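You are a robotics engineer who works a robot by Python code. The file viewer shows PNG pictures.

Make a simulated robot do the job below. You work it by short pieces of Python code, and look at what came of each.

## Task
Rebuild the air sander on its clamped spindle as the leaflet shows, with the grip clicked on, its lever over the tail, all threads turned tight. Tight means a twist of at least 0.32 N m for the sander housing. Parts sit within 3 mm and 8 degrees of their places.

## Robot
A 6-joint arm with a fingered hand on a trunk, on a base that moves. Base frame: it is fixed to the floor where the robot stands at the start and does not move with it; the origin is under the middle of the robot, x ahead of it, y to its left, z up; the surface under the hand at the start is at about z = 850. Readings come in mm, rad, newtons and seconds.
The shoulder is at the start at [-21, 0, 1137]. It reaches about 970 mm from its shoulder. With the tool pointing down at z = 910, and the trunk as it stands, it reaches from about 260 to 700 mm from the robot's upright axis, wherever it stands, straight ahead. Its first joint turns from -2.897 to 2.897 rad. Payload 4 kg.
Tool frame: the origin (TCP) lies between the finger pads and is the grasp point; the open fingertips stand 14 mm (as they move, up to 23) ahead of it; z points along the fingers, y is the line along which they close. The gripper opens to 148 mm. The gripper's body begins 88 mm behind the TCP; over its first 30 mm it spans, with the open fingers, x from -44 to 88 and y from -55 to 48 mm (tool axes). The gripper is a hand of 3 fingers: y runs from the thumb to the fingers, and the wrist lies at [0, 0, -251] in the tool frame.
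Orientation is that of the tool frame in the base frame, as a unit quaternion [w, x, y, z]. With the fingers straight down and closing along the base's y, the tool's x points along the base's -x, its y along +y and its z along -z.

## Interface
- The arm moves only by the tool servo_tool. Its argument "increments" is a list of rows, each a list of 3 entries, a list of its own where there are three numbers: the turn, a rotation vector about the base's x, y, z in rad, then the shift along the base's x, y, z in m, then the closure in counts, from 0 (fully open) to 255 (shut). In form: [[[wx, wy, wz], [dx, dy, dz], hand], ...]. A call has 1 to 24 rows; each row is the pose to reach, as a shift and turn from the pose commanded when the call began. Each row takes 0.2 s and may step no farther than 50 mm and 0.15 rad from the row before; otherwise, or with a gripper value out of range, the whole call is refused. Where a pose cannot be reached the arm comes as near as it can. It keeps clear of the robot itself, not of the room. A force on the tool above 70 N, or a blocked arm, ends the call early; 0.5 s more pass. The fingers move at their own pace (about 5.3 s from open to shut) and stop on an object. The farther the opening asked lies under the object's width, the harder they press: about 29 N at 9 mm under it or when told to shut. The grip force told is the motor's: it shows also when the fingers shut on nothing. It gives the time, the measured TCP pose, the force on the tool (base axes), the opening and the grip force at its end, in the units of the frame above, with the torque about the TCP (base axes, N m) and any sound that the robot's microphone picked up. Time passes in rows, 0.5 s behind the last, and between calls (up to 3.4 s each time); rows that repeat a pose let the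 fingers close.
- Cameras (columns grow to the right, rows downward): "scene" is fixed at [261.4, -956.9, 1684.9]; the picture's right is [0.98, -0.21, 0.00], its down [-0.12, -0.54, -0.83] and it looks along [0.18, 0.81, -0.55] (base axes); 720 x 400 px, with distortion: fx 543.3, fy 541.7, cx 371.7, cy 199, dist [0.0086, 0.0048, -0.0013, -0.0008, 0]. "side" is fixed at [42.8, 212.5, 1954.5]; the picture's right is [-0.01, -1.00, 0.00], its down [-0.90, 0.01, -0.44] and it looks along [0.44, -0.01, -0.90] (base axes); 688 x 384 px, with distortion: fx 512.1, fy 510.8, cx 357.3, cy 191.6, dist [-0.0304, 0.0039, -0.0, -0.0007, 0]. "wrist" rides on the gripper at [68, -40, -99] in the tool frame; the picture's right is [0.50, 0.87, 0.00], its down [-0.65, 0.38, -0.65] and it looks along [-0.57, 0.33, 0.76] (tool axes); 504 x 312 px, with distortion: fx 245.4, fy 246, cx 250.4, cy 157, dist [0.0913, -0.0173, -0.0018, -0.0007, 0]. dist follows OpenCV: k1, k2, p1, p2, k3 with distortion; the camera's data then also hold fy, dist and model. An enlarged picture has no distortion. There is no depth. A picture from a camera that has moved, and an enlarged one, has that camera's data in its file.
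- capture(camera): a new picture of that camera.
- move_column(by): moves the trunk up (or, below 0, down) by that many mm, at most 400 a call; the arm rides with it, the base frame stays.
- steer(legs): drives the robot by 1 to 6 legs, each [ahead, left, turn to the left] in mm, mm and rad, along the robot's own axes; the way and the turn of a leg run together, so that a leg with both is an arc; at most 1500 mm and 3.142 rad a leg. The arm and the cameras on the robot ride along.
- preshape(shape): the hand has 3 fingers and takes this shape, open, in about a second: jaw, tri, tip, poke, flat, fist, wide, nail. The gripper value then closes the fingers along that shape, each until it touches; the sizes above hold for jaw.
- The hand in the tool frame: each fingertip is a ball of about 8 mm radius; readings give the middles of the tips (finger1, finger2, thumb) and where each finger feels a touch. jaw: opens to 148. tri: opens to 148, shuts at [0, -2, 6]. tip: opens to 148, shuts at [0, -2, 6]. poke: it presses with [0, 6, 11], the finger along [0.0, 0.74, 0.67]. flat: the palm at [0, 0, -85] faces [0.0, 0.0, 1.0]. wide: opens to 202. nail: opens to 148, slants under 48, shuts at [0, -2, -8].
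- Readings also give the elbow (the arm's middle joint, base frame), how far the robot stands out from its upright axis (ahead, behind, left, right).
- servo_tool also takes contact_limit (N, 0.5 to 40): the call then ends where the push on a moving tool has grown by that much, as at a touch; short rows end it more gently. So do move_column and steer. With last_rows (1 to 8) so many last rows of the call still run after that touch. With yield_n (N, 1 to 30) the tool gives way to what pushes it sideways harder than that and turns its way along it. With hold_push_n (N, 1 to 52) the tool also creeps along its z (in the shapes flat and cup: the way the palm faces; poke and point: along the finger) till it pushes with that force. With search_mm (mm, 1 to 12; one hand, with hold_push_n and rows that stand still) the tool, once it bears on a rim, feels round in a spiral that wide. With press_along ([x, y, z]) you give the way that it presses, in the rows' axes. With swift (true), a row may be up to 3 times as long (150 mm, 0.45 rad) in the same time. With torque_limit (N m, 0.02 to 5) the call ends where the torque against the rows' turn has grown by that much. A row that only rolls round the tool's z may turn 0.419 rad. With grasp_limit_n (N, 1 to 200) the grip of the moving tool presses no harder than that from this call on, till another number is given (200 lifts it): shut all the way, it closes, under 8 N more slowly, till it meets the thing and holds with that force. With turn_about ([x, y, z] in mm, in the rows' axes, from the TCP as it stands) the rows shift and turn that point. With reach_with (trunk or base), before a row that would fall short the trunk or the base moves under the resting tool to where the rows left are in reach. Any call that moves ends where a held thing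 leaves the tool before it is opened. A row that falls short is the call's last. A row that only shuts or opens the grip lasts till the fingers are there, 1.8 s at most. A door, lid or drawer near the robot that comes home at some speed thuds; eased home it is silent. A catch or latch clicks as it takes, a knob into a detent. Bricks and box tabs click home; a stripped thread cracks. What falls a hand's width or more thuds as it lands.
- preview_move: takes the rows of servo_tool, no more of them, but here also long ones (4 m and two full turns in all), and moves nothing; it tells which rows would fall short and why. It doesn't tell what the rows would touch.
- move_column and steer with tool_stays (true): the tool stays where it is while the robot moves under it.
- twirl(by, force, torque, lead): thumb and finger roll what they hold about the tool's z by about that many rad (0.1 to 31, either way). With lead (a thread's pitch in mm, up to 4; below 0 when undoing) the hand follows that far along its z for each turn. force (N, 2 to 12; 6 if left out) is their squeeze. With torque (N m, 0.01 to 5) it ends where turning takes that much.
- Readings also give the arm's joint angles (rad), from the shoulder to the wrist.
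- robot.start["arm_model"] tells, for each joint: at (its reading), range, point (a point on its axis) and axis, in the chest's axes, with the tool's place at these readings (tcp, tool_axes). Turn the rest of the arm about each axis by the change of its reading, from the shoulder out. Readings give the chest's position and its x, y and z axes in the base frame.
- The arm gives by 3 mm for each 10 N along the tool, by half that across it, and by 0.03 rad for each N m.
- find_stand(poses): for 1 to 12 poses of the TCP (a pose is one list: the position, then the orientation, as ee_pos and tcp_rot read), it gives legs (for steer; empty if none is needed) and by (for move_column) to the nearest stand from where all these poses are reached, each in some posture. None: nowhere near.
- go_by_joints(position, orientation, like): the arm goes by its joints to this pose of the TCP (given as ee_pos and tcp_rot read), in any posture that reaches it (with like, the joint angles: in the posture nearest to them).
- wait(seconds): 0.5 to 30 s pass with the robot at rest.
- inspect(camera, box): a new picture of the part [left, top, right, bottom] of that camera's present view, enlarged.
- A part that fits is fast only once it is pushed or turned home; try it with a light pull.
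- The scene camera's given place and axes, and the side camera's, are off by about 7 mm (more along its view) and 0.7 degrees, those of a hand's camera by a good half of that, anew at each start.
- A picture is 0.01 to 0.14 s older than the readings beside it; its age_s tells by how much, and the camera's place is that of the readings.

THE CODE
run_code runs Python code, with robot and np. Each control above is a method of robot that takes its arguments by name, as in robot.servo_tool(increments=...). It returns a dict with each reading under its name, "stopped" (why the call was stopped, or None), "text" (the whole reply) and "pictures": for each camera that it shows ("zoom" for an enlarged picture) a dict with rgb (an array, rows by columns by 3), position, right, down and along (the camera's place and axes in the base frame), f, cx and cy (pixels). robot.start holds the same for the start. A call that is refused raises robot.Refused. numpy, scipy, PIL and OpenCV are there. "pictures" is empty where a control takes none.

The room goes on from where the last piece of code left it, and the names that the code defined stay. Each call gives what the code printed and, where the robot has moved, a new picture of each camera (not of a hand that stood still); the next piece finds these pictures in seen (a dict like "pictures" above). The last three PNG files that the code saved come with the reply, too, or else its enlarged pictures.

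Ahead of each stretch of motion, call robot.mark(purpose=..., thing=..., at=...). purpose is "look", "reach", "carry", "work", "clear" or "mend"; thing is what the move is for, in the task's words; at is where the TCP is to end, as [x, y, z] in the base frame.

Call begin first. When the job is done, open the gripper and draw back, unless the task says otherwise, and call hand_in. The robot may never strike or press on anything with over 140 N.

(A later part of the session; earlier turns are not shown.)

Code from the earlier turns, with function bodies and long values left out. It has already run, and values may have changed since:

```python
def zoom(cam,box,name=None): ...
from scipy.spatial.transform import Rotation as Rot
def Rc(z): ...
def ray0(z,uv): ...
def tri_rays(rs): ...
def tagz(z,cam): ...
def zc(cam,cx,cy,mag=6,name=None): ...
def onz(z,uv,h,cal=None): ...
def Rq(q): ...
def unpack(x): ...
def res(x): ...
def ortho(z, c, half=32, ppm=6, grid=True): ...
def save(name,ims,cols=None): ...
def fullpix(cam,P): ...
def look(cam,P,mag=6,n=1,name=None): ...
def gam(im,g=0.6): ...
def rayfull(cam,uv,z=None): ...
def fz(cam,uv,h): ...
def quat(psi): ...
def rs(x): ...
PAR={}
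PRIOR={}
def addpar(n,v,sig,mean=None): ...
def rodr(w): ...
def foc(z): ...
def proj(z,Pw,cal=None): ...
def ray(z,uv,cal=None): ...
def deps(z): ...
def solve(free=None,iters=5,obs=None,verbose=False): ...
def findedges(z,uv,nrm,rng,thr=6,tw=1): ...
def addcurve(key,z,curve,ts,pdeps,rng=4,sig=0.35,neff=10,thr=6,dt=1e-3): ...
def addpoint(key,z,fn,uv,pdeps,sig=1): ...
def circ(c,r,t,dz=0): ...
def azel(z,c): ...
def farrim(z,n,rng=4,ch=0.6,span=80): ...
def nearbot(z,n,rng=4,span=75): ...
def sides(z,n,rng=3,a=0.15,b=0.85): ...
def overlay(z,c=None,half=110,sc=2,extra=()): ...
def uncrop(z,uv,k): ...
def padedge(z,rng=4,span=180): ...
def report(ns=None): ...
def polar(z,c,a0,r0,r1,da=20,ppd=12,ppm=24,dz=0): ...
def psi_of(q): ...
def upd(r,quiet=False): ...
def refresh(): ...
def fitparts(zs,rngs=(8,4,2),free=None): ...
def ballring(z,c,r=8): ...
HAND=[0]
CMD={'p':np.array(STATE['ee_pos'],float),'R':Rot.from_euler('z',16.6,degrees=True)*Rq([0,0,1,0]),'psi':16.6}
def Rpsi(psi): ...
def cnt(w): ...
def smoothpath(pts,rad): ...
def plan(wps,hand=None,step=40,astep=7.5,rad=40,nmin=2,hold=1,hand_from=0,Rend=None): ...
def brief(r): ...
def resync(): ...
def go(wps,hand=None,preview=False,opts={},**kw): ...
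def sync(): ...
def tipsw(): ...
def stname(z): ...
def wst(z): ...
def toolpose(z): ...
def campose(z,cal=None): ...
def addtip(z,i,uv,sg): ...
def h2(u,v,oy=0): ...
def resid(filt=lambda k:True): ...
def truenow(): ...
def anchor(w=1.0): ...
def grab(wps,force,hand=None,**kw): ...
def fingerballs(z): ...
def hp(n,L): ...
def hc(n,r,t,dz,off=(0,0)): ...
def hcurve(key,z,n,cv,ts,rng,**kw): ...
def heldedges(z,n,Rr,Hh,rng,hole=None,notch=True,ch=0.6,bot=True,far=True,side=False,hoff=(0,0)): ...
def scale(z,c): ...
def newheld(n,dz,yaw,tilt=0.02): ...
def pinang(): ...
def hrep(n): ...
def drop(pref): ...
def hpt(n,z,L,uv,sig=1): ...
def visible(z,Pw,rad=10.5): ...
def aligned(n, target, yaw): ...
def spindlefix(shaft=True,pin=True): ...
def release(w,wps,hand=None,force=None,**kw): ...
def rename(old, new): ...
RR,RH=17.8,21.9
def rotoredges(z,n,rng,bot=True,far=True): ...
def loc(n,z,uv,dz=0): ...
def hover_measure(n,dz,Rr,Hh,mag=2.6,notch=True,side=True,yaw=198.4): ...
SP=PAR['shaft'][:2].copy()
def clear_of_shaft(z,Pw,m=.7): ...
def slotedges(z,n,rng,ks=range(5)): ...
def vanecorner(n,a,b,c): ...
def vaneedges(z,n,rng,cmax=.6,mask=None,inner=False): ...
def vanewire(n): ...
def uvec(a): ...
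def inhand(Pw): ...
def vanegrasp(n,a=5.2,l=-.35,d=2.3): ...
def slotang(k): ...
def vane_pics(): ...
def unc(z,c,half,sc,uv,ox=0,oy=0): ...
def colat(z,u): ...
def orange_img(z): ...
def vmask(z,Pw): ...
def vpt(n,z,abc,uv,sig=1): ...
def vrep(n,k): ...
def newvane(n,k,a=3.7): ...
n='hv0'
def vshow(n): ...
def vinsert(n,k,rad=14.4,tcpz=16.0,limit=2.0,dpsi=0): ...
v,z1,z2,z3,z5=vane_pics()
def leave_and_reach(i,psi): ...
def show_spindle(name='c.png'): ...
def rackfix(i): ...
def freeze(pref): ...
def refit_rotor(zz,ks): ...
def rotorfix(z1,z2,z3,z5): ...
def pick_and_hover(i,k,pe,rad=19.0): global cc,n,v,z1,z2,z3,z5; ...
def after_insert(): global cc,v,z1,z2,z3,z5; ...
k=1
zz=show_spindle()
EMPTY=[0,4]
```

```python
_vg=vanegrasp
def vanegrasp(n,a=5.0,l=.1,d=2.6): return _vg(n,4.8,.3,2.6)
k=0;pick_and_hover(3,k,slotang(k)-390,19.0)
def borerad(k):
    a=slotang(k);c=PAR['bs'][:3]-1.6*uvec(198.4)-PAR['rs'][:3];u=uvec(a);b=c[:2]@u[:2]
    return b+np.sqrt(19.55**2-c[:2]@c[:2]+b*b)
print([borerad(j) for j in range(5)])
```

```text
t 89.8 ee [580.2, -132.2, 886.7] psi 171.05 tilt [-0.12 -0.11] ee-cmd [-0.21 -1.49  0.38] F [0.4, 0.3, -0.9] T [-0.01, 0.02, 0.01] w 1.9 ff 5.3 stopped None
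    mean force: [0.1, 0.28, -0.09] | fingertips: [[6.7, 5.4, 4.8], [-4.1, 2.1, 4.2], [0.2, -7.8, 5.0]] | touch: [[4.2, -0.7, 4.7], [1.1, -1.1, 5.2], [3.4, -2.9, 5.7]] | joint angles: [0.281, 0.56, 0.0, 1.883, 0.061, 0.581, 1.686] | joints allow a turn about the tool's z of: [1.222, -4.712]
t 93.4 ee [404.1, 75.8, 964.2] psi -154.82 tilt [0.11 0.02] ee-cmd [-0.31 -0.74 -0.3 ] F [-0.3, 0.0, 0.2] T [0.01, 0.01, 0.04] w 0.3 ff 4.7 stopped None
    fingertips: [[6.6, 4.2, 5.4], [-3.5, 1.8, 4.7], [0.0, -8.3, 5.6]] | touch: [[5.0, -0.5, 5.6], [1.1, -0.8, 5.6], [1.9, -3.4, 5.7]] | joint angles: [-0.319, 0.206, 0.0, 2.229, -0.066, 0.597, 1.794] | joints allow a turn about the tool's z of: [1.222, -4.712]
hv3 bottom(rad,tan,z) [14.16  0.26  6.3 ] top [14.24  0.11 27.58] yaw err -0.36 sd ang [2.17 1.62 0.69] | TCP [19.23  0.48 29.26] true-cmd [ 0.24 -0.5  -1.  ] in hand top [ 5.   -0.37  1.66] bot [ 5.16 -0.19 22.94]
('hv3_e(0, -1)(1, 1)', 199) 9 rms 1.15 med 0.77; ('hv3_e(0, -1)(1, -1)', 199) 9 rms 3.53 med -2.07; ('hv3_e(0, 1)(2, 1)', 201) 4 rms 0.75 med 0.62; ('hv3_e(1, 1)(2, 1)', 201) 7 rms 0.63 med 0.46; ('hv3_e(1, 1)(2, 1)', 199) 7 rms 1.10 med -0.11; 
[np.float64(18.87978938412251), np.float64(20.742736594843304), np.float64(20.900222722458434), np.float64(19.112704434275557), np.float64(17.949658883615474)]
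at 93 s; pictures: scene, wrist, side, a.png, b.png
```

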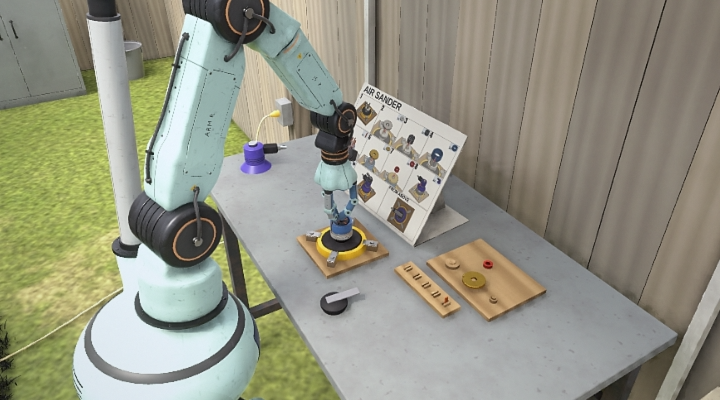

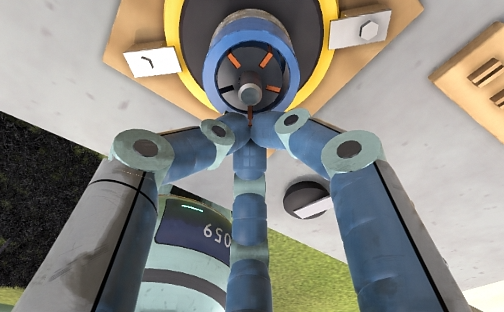

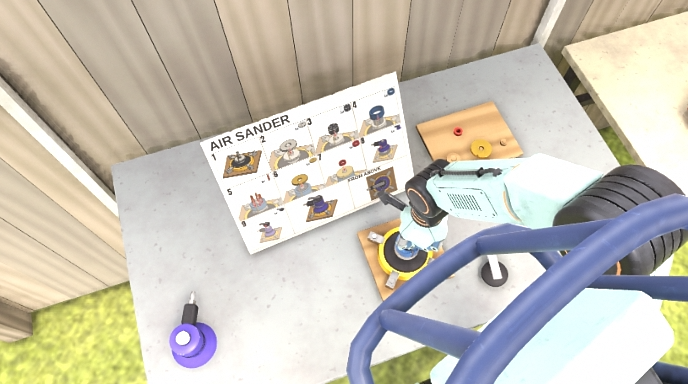

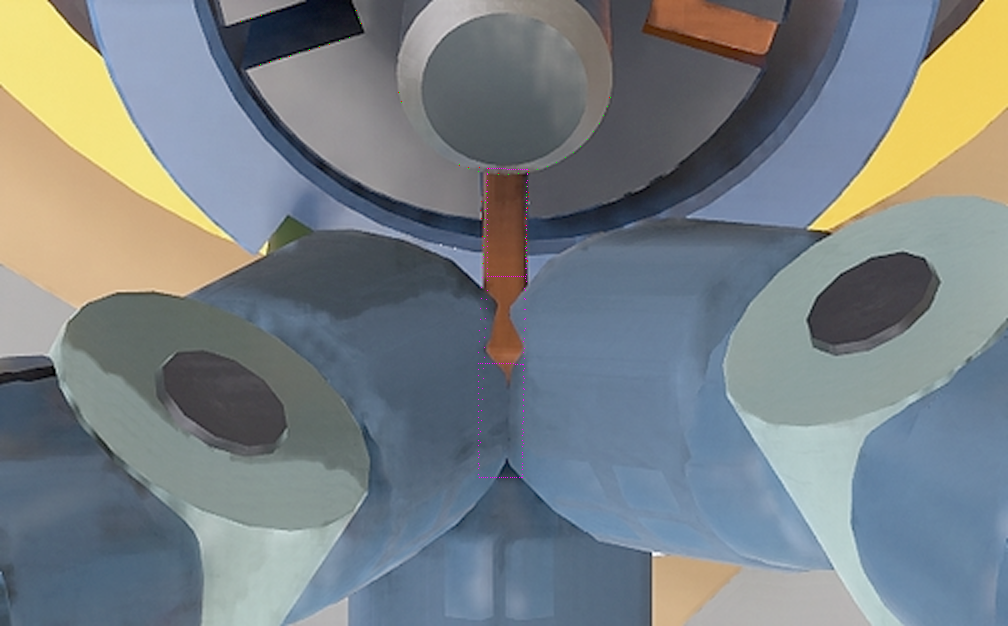

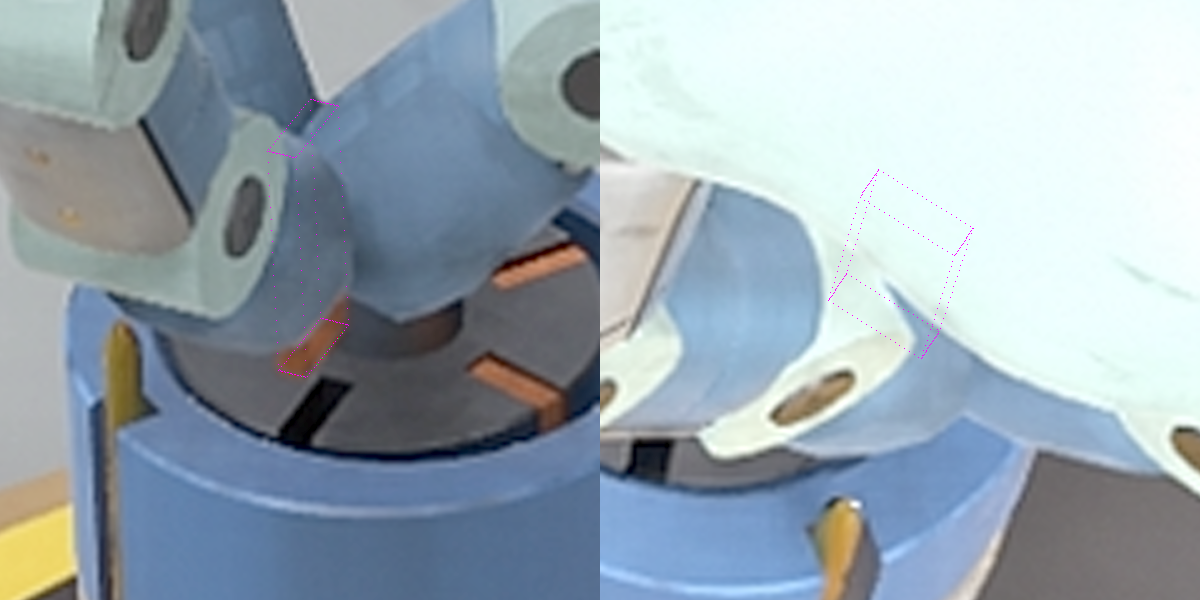

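```python
vpt(n,z1,(-1,0,0),h2(504,351),1.5);solve(iters=2,free=[n]);vrep(n,k)
r=vinsert(n,k,14.1,tcpz=18.0,limit=1.6);after_insert()
```

```text
hv3 bottom(rad,tan,z) [14.23  0.25  6.25] top [13.6   0.21 27.52] yaw err -0.07 sd ang [1.09 0.78 0.66] | TCP [19.23  0.48 29.26] true-cmd [ 0.24 -0.5  -1.  ] in hand top [ 5.64 -0.27  1.71] bot [ 5.09 -0.19 22.99]
t 95.4 ee [404.3, 75.9, 953.2] psi -154.82 tilt [0.11 0.02] ee-cmd [ 0.02 -0.89 -0.04] F [0.0, 0.0, -0.4] T [-0.01, 0.01, 0.02] w 0.5 ff 5.0 stopped None
    fingertips: [[6.6, 4.2, 5.4], [-5.4, 2.4, 4.9], [0.0, -8.3, 5.6]] | touch: [[4.0, -0.8, 5.7], [1.4, -1.3, 5.4], [3.3, -3.6, 5.9]] | joint angles: [-0.319, 0.227, 0.0, 2.238, -0.068, 0.567, 1.796] | joints allow a turn about the tool's z of: [1.222, -4.712]
true-cmd [-0.05 -0.73  0.43] TCP [19.44  0.11 19.43] vane bottom if rigid [14.43 -0.13 -3.58]
at 95 s; pictures: scene, wrist, side, a.png, b.png
```

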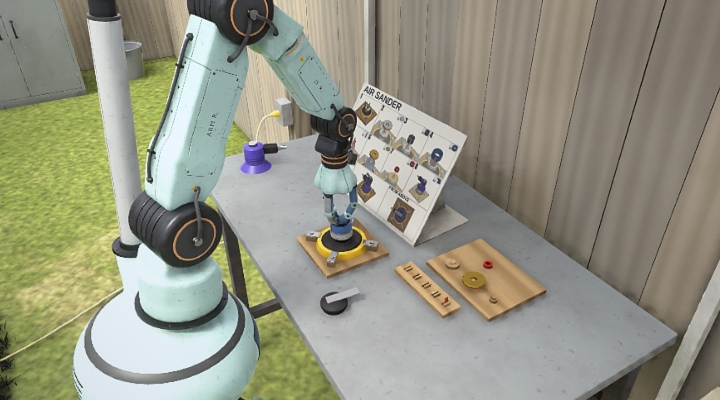

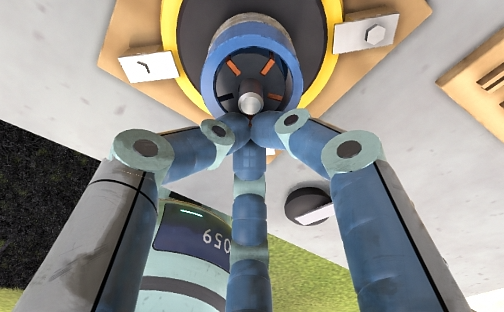

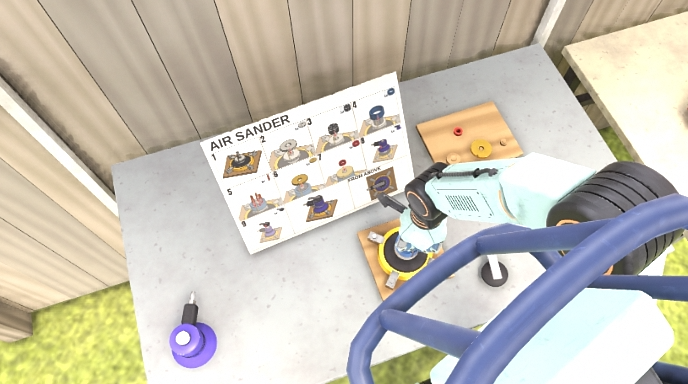

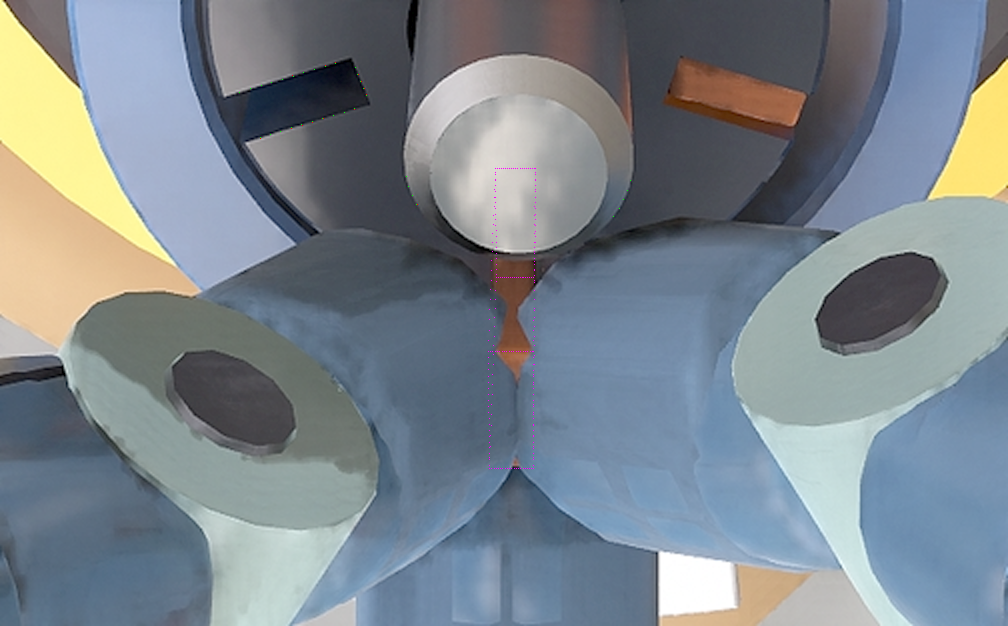

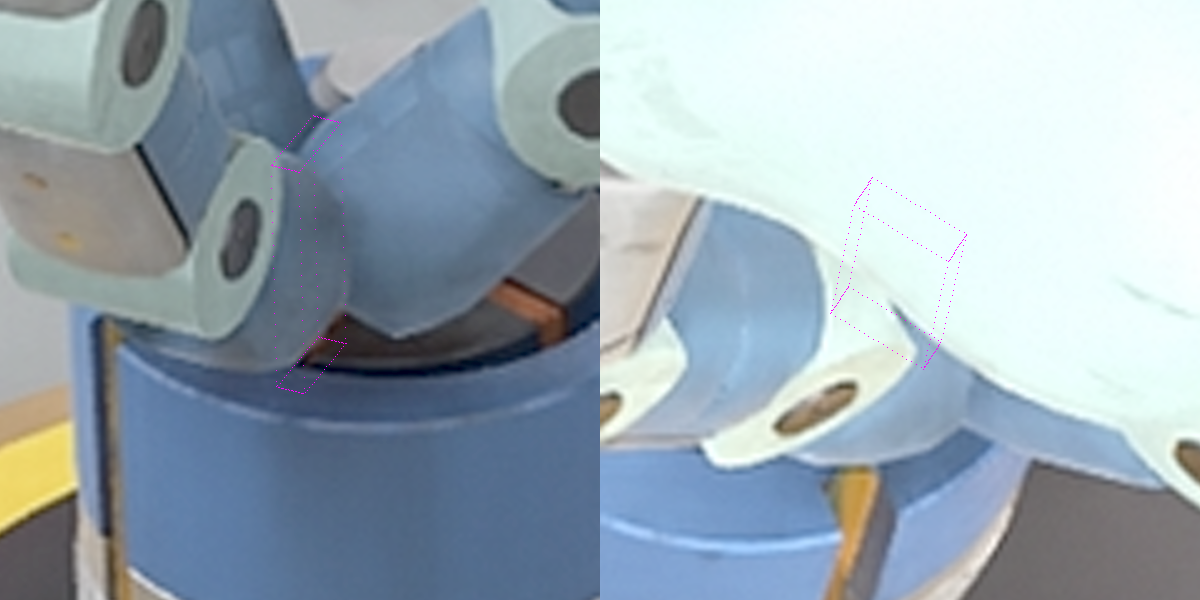

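```python
p=CMD['p'].copy();ps=CMD['psi']
r=go([[p[0],p[1],p[2]-1.4,ps]],step=1,nmin=2,hold=0,opts=dict(contact_limit=1.6))
drop('rs_');drop('hv')
p=CMD['p'].copy();ps=CMD['psi']
robot.mark(purpose='clear',thing='fourth vane',at=[float(p[0]),float(p[1]),978])
r=release(14,[[p[0],p[1],978,ps]],step=20,hold=0)
refresh();zz=show_spindle()
z1=look('wrist',[SP[0],SP[1],935],4);save('a.png',gam(overlay(z1),.7))
c=PAR['rs'][:3]+19*uvec(slotang(4))
def prev(pos,psi):
    d=(np.array(pos)-CMD['p'])/1000;da=np.radians(psi-CMD['psi']);m=int(abs(da)//1.5)+1
    print(np.round(pos),psi,robot.preview_move(increments=[[[0,0,float(da*(i+1)/m)],[float(x) for x in d*(i+1)/m],HAND[0]] for i in range(m)])['text'].split('\n')[0])
prev([c[0],c[1],955],slotang(4)-390);prev([223,543,915],-120);prev([360,-105,872],-120);prev([360,-105,960],-120)
```

```text
t 96.4 ee [405.1, 76.5, 952.2] psi -154.82 tilt [0.11 0.02] ee-cmd [ 0.82 -0.29  0.36] F [-0.2, 0.9, -0.1] T [0.0, -0.01, 0.06] w 0.5 ff 5.0 stopped None
    fingertips: [[6.6, 4.2, 5.4], [-5.4, 2.4, 4.9], [0.0, -8.3, 5.6]] | touch: [[3.9, -0.3, 6.5], [1.1, -0.9, 5.4], [3.0, -2.5, 6.3]] | joint angles: [-0.319, 0.232, 0.0, 2.238, -0.068, 0.562, 1.798] | joints allow a turn about the tool's z of: [1.222, -4.712]
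t 98.4 ee [402.8, 76.2, 977.7] psi -154.82 tilt [0.11 0.02] ee-cmd [-1.48 -0.59 -0.3 ] F [-0.8, -0.1, 0.1] T [-0.03, 0.0, 0.0] w 14.2 ff 0.1 stopped None
    fingertips: [[12.6, 6.6, 5.8], [-12.0, 7.2, 6.0], [0.4, -15.2, 6.7]] | joint angles: [-0.323, 0.171, 0.0, 2.222, -0.061, 0.637, 1.791] | joints allow a turn about the tool's z of: [1.222, -4.712]
[397.  98. 955.] -226.86765680399674 would fall short: row 1 (row 1: joint 6 at its end (1 is at the shoulder); short by 3.0 mm and 0.052 rad; no clear posture reaches the last pose from here; it does with the base 100.0 mm ahead and 0.0 to the left; it does with the tool turned by [0.175, -0.192, 0.0] rad about the base axes; with reach_with the robot looks for a place from which the rows are in reach)
[223 543 915] -120 every row is in reach
[ 360 -105  872] -120 would fall short: row 1 (row 1: joint 3 at its end (1 is at the shoulder); short by 27.0 mm and 0.07 rad; the last pose is in reach with the trunk moved by -50.0 mm; with reach_with the robot looks for a place from which the rows are in reach)
[ 360 -105  960] -120 every row is in reach
at 98 s; pictures: scene, wrist, side, c.png, a.png
```

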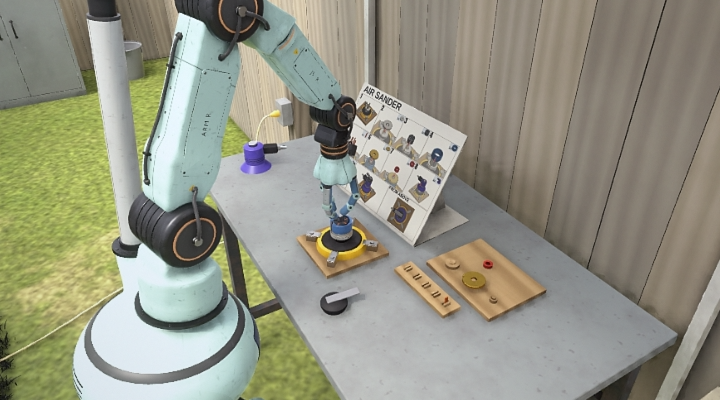

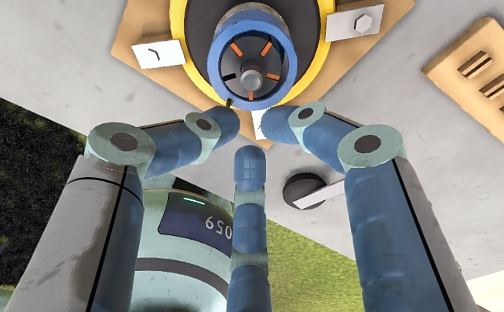

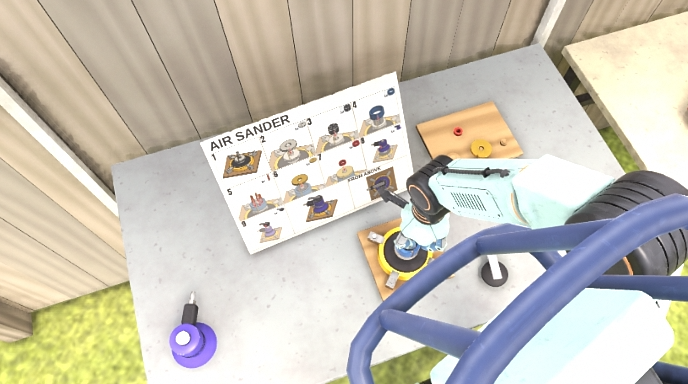

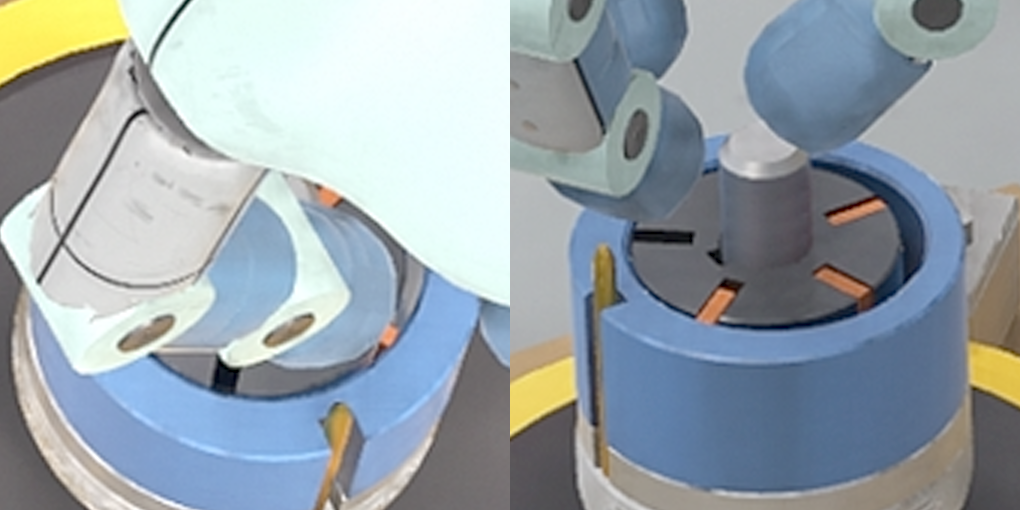

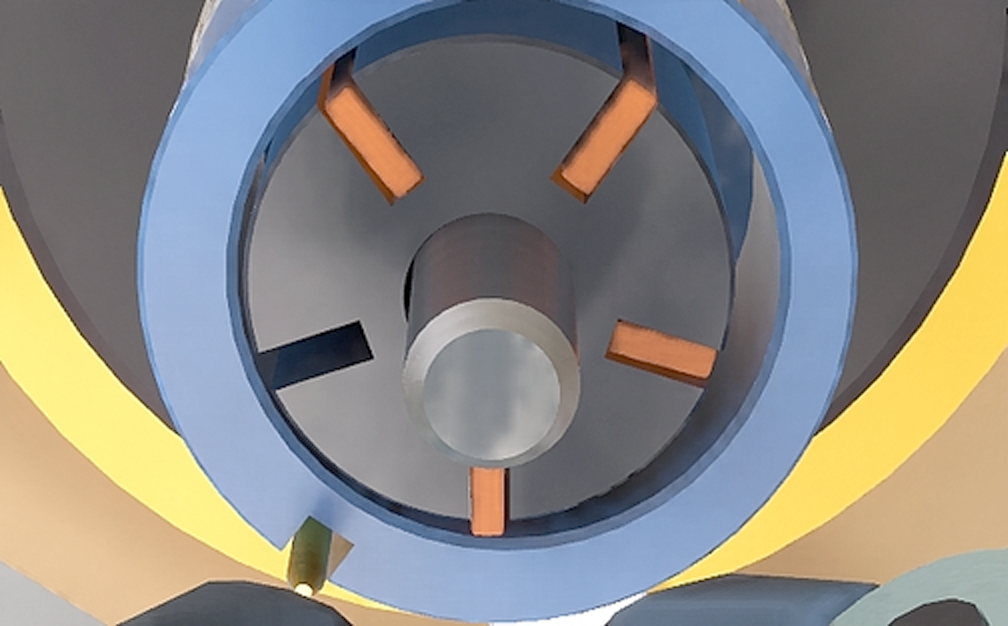

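```python
def station_fix(extra=None):
    z2=zc('wrist',252,55,2.4)
    for rng in (14,7,3,2):
        padedge(z2,rng,120);solve(iters=2,free=[wst(z2)])
    return z2
z2=station_fix();EMPTY=[4];k=-1
for rng in (.9,.5,.3):
    slotedges(z1,'rs',rng,[4]);slotedges(zz[1],'rs',rng,[4])
    hcurve('_top',z1,'shaft',lambda t:circ(PAR['shaft'],6,t,-1.5),azel(z1,PAR['shaft'])[0]+np.radians(np.linspace(100,260,30)),max(2,rng*scale(z1,PAR['shaft'])),neff=5)
    heldedges(z1,'rs',RR,RH,2,notch=False,ch=.5,bot=False)
    solve(iters=2,free=[wst(z1),'rs'])
print('rotor',PAR['rs'][:3]-PAR['shaft'][:3],np.degrees(PAR['rs'][5]),'true-cmd',truenow()[0]-CMD['p'])
c=PAR['va4'][:3]+5*uvec(201)
robot.mark(purpose='reach',thing='fifth vane',at=[float(c[0]),float(c[1]),886])
r=upd(robot.steer(legs=[[-18,91,0]],tool_stays=True))
refresh()
z2=station_fix();p,R=truenow();print('true-cmd',p-CMD['p'],np.degrees((Rot.from_matrix(R)*CMD['R'].inv()).as_rotvec()))
save('a.png',overlay(z2))
```

```text
rotor [ -0.15   0.22 -16.12] 199.13583405527044 true-cmd [-0.47 -0.96  0.01]
time: 101.0
ee_pos: [403.9, 75.7, 977.7]
tcp_rot: [-0.001, 0.976, 0.217, -0.001]
force: [-0.4, 0.1, -0.6]
wrist_torque: [0.02, 0.02, -0.03]
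grip_width: 14.2
finger_force: 0.0
shape: jaw
fingertips: [[12.6, 6.6, 5.8], [-12.0, 7.2, 6.0], [0.4, -15.2, 6.7]]
joint angles: [-0.066, 0.169, 0.0, 2.217, -0.012, 0.639, 1.497]
elbow: [185.6, -5.2, 1486.8]
trunk travel left (down, up): [-285.0, 32.0]
robot x, y, heading: [68.8, -50.0, 0.292]
stands out: [444.0, 270.0, 358.0, 260.0]
chest position: [21.4, -66.0, 1138.6]
chest axes: [[0.9516, 0.2829, -0.1203], [-0.2849, 0.9585, 0.0003], [0.1154, 0.034, 0.9927]]
psi,tilt (np.float64(-154.9299532995776), array([ 0.14, -0.09]))
true-cmd [-0.1  -1.74  0.03] [ 0.05  0.12 -0.38]
at 101 s; pictures: scene, wrist, side, a.png
```

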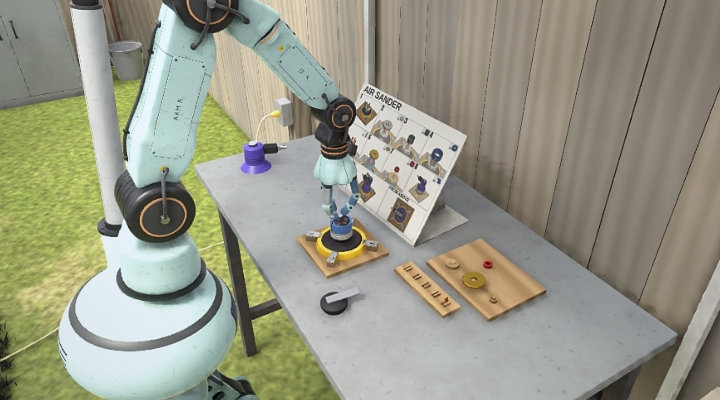

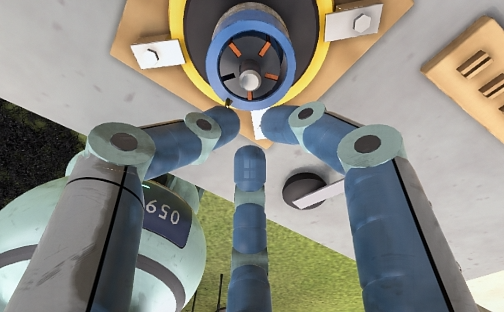

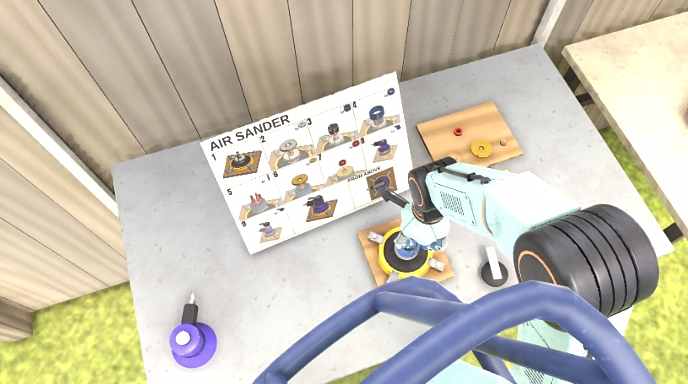

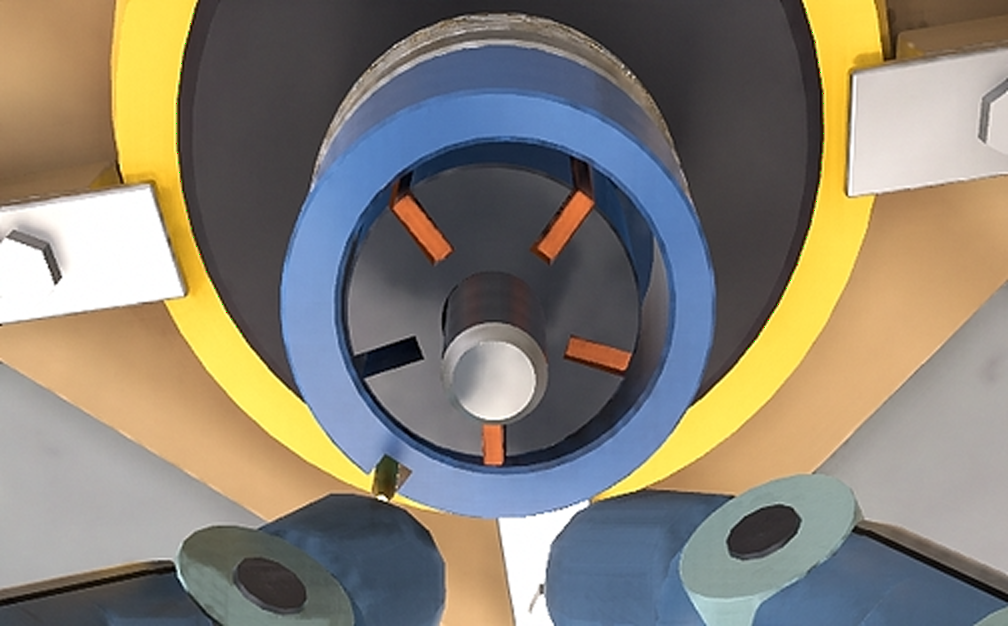

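```python
anchor(.5)
p=CMD['p'].copy();ps=CMD['psi'];m=(p+c)/2
r=go([[m[0],m[1],985,ps+.55*(-188.8-ps)],[c[0],c[1],945,-188.8],[c[0],c[1],903,-188.8]],cnt(14),rad=[40,30],step=32,astep=8.3)
refresh();rackfix(4);zz=show_spindle()
def refit_rotor2(zz):
    drop('rs_');drop('bs_')
    for rng in (.7,.4):
        for z in zz:
            slotedges(z,'rs',rng,[4]);heldedges(z,'bs',26.07,22,max(2,rng*scale(z,PAR['bs'])),notch=False,side=True)
        solve(iters=2,free=['rs','bs'])
    print('rotor',PAR['rs'][:3]-PAR['shaft'][:3],np.degrees(PAR['rs'][5]),'cyl',PAR['bs'][:3]-PAR['shaft'][:3])
PRIOR['rs']=(PAR['rs'].copy(),np.array([.05,.05,.05,1e-5,1e-5,.004]))
refit_rotor2(zz)
```

```text
t 104.0 ee [593.6, -161.7, 903.7] psi 171.05 tilt [0.24 0.1 ] ee-cmd [0.72 0.52 0.7 ] F [0.2, -0.2, -0.5] T [0.02, 0.0, -0.01] w 14.2 ff 0.0 stopped None
    fingertips: [[12.6, 6.6, 5.8], [-12.0, 7.2, 6.0], [0.4, -15.2, 6.7]] | joint angles: [0.487, 0.667, 0.0, 1.607, 0.079, 0.766, 1.475] | joints allow a turn about the tool's z of: [1.396, -4.363]
true-cmd [0.45 0.52 0.24] vane in hand [ 4.49  0.34 19.55] seed 0.6873658071615409 4
rotor [ -0.19   0.23 -16.12] 199.1413476544259 cyl [ -0.14  -0.62 -15.46]
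at 104 s; pictures: scene, wrist, side, a.png, c.png
```

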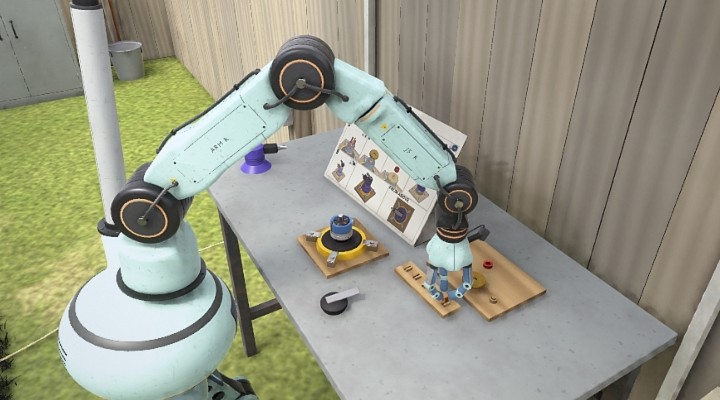

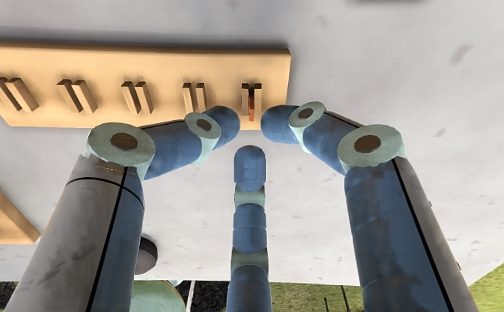

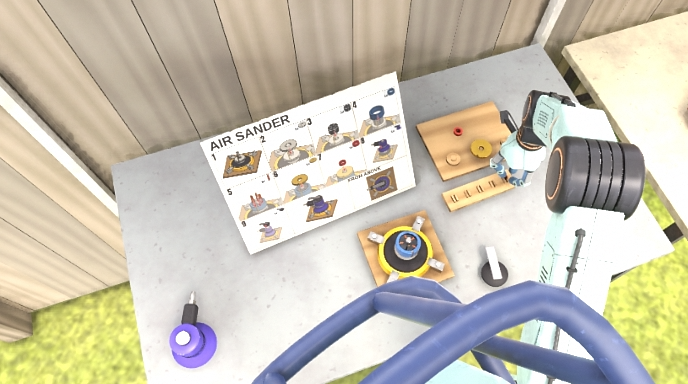

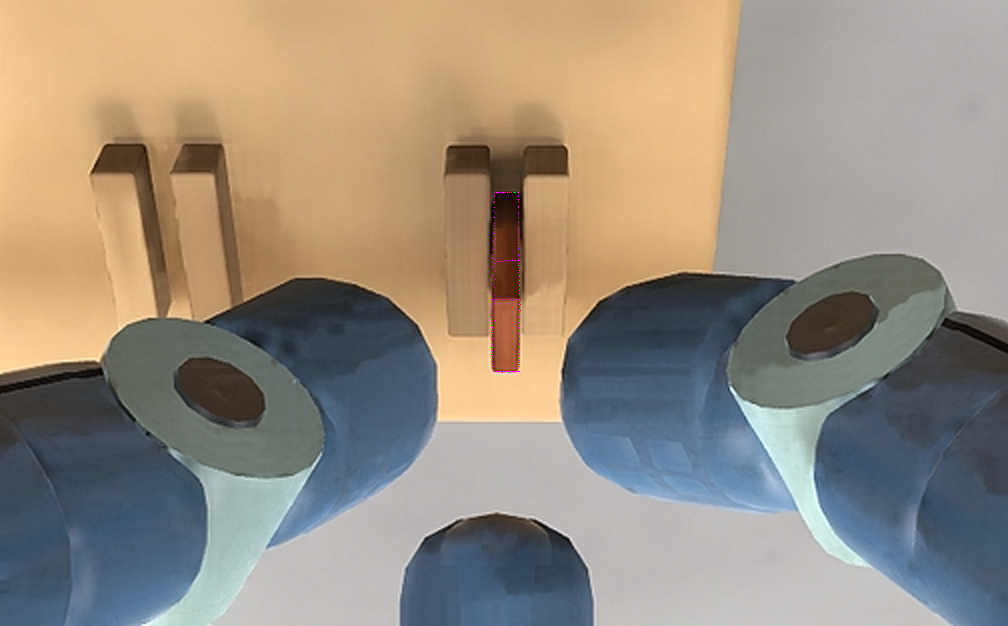

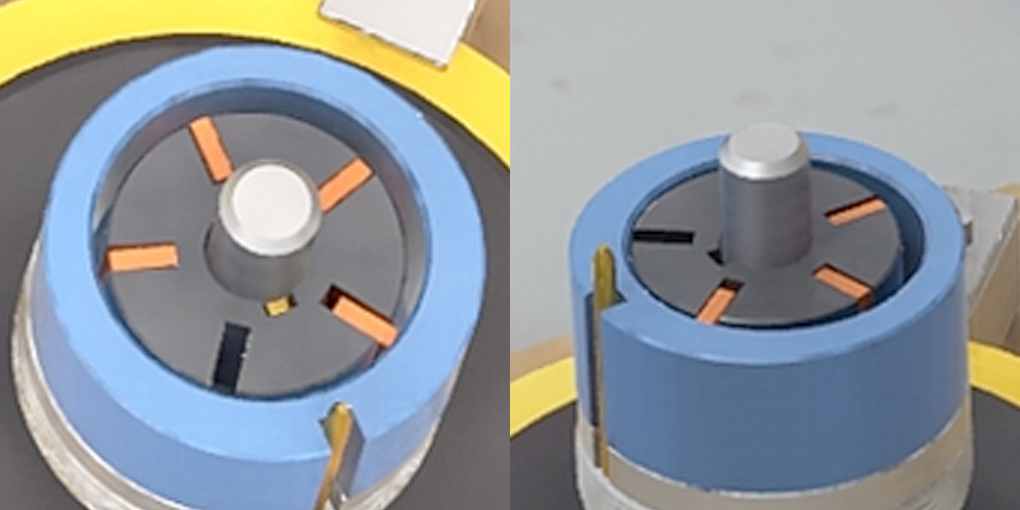

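```python
def rotorfix(z1,z2,z3,z5):
    for rng in (.9,.5,.3):
        for z in (z1,z2):
            hcurve('_top',z,'shaft',lambda t:circ(PAR['shaft'],6,t,-1.5),azel(z,PAR['shaft'])[0]+np.radians(np.linspace(100,260,30)),max(2,rng*scale(z,PAR['shaft'])),neff=5)
            heldedges(z,'bs',26.07,22,max(2,rng*scale(z,PAR['bs'])),notch=False,bot=(z is z2))
        solve(iters=2,free=[wst(z1)])
k=4;pick_and_hover(4,k,slotang(k)-390,19.0)
```

```text
t 106.6 ee [591.3, -161.8, 887.0] psi 171.05 tilt [0.24 0.1 ] ee-cmd [-1.49  0.27  0.8 ] F [0.4, 0.1, 0.7] T [-0.02, -0.03, -0.01] w 1.5 ff 4.3 stopped None
    mean force: [0.19, -0.14, 0.34] | fingertips: [[7.2, 4.8, 6.1], [-5.4, 2.7, 4.3], [0.0, -7.7, 5.1]] | touch: [[4.4, -0.6, 6.1], [1.7, -0.6, 5.1], [2.9, -2.9, 5.1]] | joint angles: [0.485, 0.695, 0.0, 1.613, 0.08, 0.731, 1.471] | joints allow a turn about the tool's z of: [1.396, -4.363]
t 110.6 ee [396.4, 97.5, 965.7] psi 132.87 tilt [ 0.22 -0.35] ee-cmd [-0.64 -0.12  1.2 ] F [0.6, -0.7, -0.5] T [0.0, 0.01, -0.01] w 1.0 ff 5.1 stopped None
    fingertips: [[7.0, 4.4, 6.3], [-5.4, 2.7, 4.3], [0.3, -8.8, 6.1]] | touch: [[4.4, -1.2, 6.2], [1.0, -1.3, 5.1], [2.6, -2.8, 5.5]] | joint angles: [-0.124, 0.201, 0.0, 2.224, -0.016, 0.602, 2.817] | joints allow a turn about the tool's z of: [0.175, -5.76]
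hv4 bottom(rad,tan,z) [14.94  1.2   8.12] top [14.31  1.13 29.39] yaw err 0.39 sd ang [0.89 2.2  0.82] | TCP [18.78  1.04 30.55] true-cmd [-0.09 -1.06  0.29] in hand top [4.48 0.07 1.13] bot [ 4.02  0.21 22.4 ]
('hv4_e(0, -1)(1, -1)', 230) 9 rms 0.75 med 0.06; ('hv4_e(1, 1)(2, 1)', 230) 6 rms 1.03 med -0.15; ('hv4_e(1, 1)(2, 1)', 232) 6 rms 0.88 med 0.57; ('hv4_e(0, -1)(2, 1)', 230) 4 rms 0.70 med -0.46; ('hv4_e(0, -1)(2, 1)', 232) 4 rms 1.52 med 1.64;
at 111 s; pictures: scene, wrist, side, a.png, b.png
```

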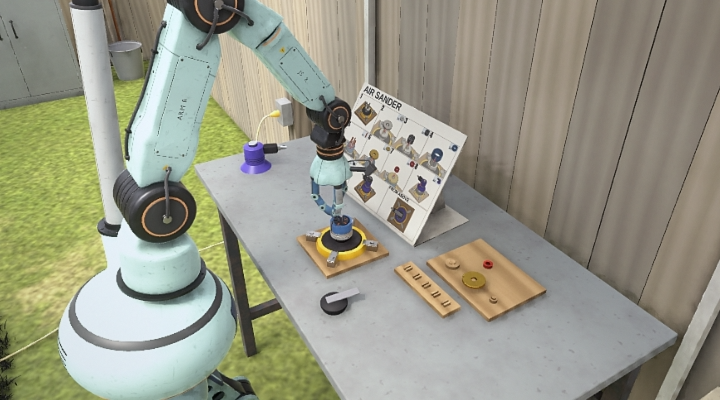

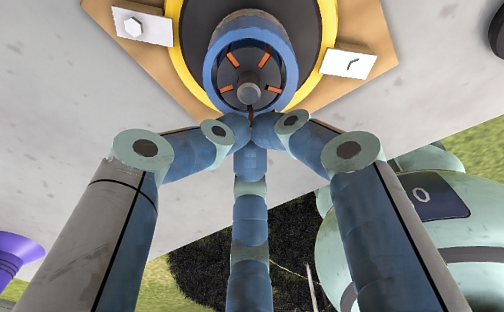

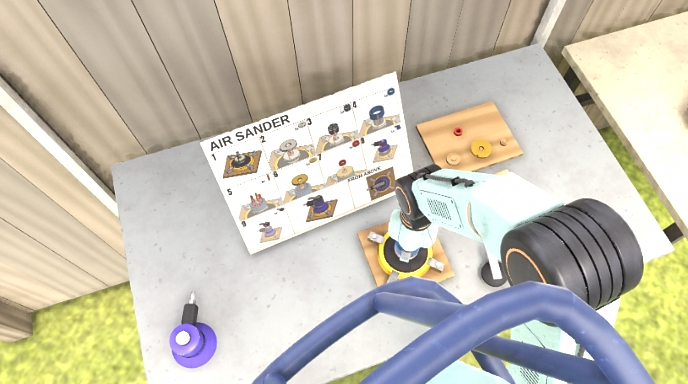

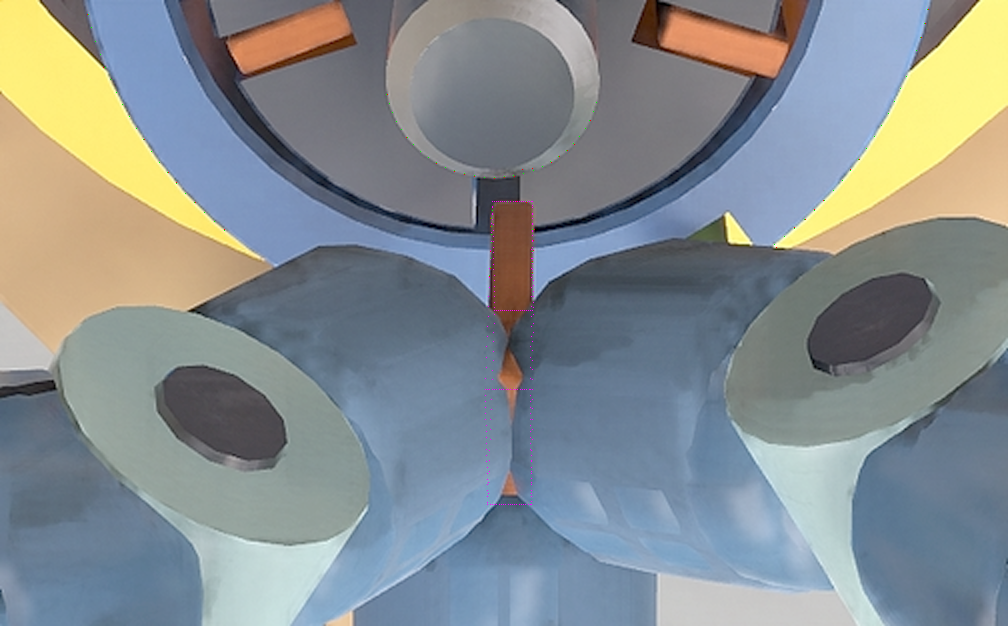

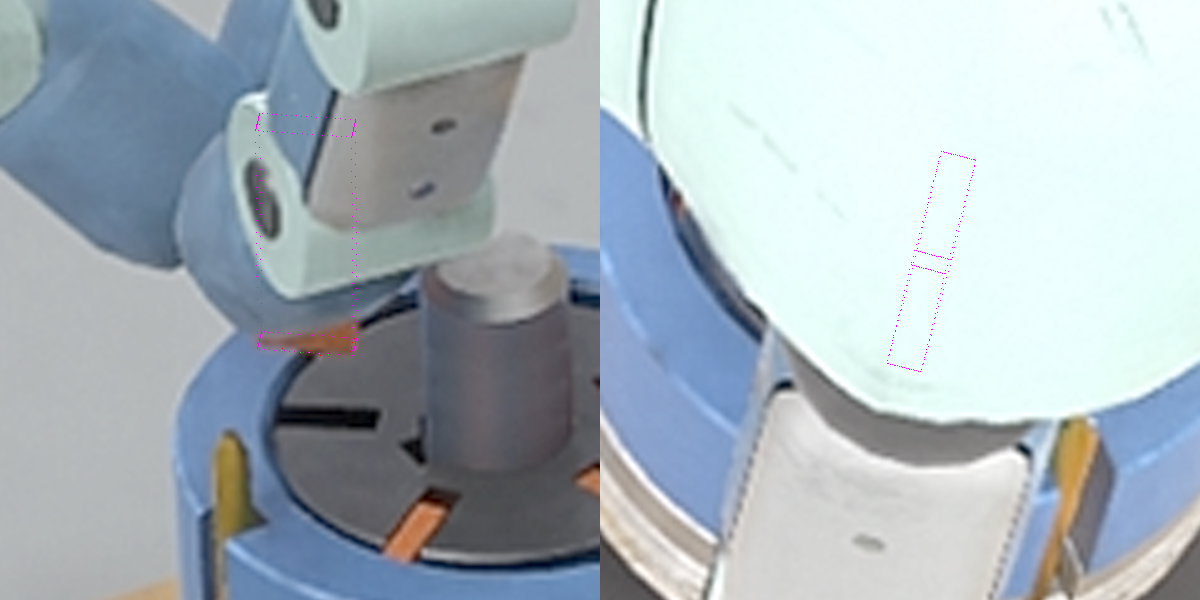

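```python
vpt(n,z1,(-1,0,0),h2(510,380),1.2);vpt(n,z1,(1,0,0),h2(510,496),1.2);solve(iters=3,free=[n]);vrep(n,k)
Rk=rodr([0,0,np.radians(slotang(k))])
print((onz(z1,[h2(474,200),h2(520,190),h2(474,226)],PAR['rs'][2])-PAR['rs'][:3])@Rk,(onz(z1,[h2(474,234)],PAR['bs'][2]-1)-PAR['rs'][:3])@Rk,(onz(z1,[h2(474,248)],PAR['bs'][2])-PAR['rs'][:3])@Rk)
```

```text
hv4 bottom(rad,tan,z) [14.99  1.19  8.12] top [13.77  1.21 29.37] yaw err 0.47 sd ang [0.25 0.35 0.57] | TCP [18.78  1.04 30.55] true-cmd [-0.09 -1.06  0.29] in hand top [5.02 0.14 1.14] bot [ 3.97  0.2  22.39]
[[15.56 -1.42  0.  ]
 [14.82  1.6   0.  ]
 [17.5  -1.45  0.  ]] [[18.3  -1.48 -0.34]] [[18.78 -1.46  0.66]]
at 111 s; pictures: none, as the robot has not moved
```

```python
PAR[n][:3]-=Rk@np.array([0,.1,0])
r=vinsert(n,k,14.1,tcpz=17.0,limit=1.6,dpsi=-.3);PAR[n][:3]+=Rk@np.array([0,.1,0]);after_insert()
```

```text
t 112.8 ee [398.6, 98.3, 951.4] psi 132.35 tilt [ 0.22 -0.35] ee-cmd [ 0.38 -0.13  0.45] F [0.8, -0.2, -0.8] T [0.04, 0.0, 0.01] w 1.0 ff 5.0 stopped None
    fingertips: [[7.0, 4.4, 6.3], [-5.4, 2.7, 4.3], [0.3, -8.8, 6.1]] | touch: [[4.9, -1.1, 5.1], [1.0, -1.6, 4.6], [3.7, -3.2, 5.9]] | joint angles: [-0.124, 0.234, 0.0, 2.227, -0.016, 0.562, 2.826] | joints allow a turn about the tool's z of: [0.175, -5.76]
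true-cmd [-0.02 -1.02 -0.24] TCP [17.83 -0.13 16.47] vane bottom if rigid [13.96  0.04 -5.94]
at 113 s; pictures: scene, wrist, side, a.png, b.png
```

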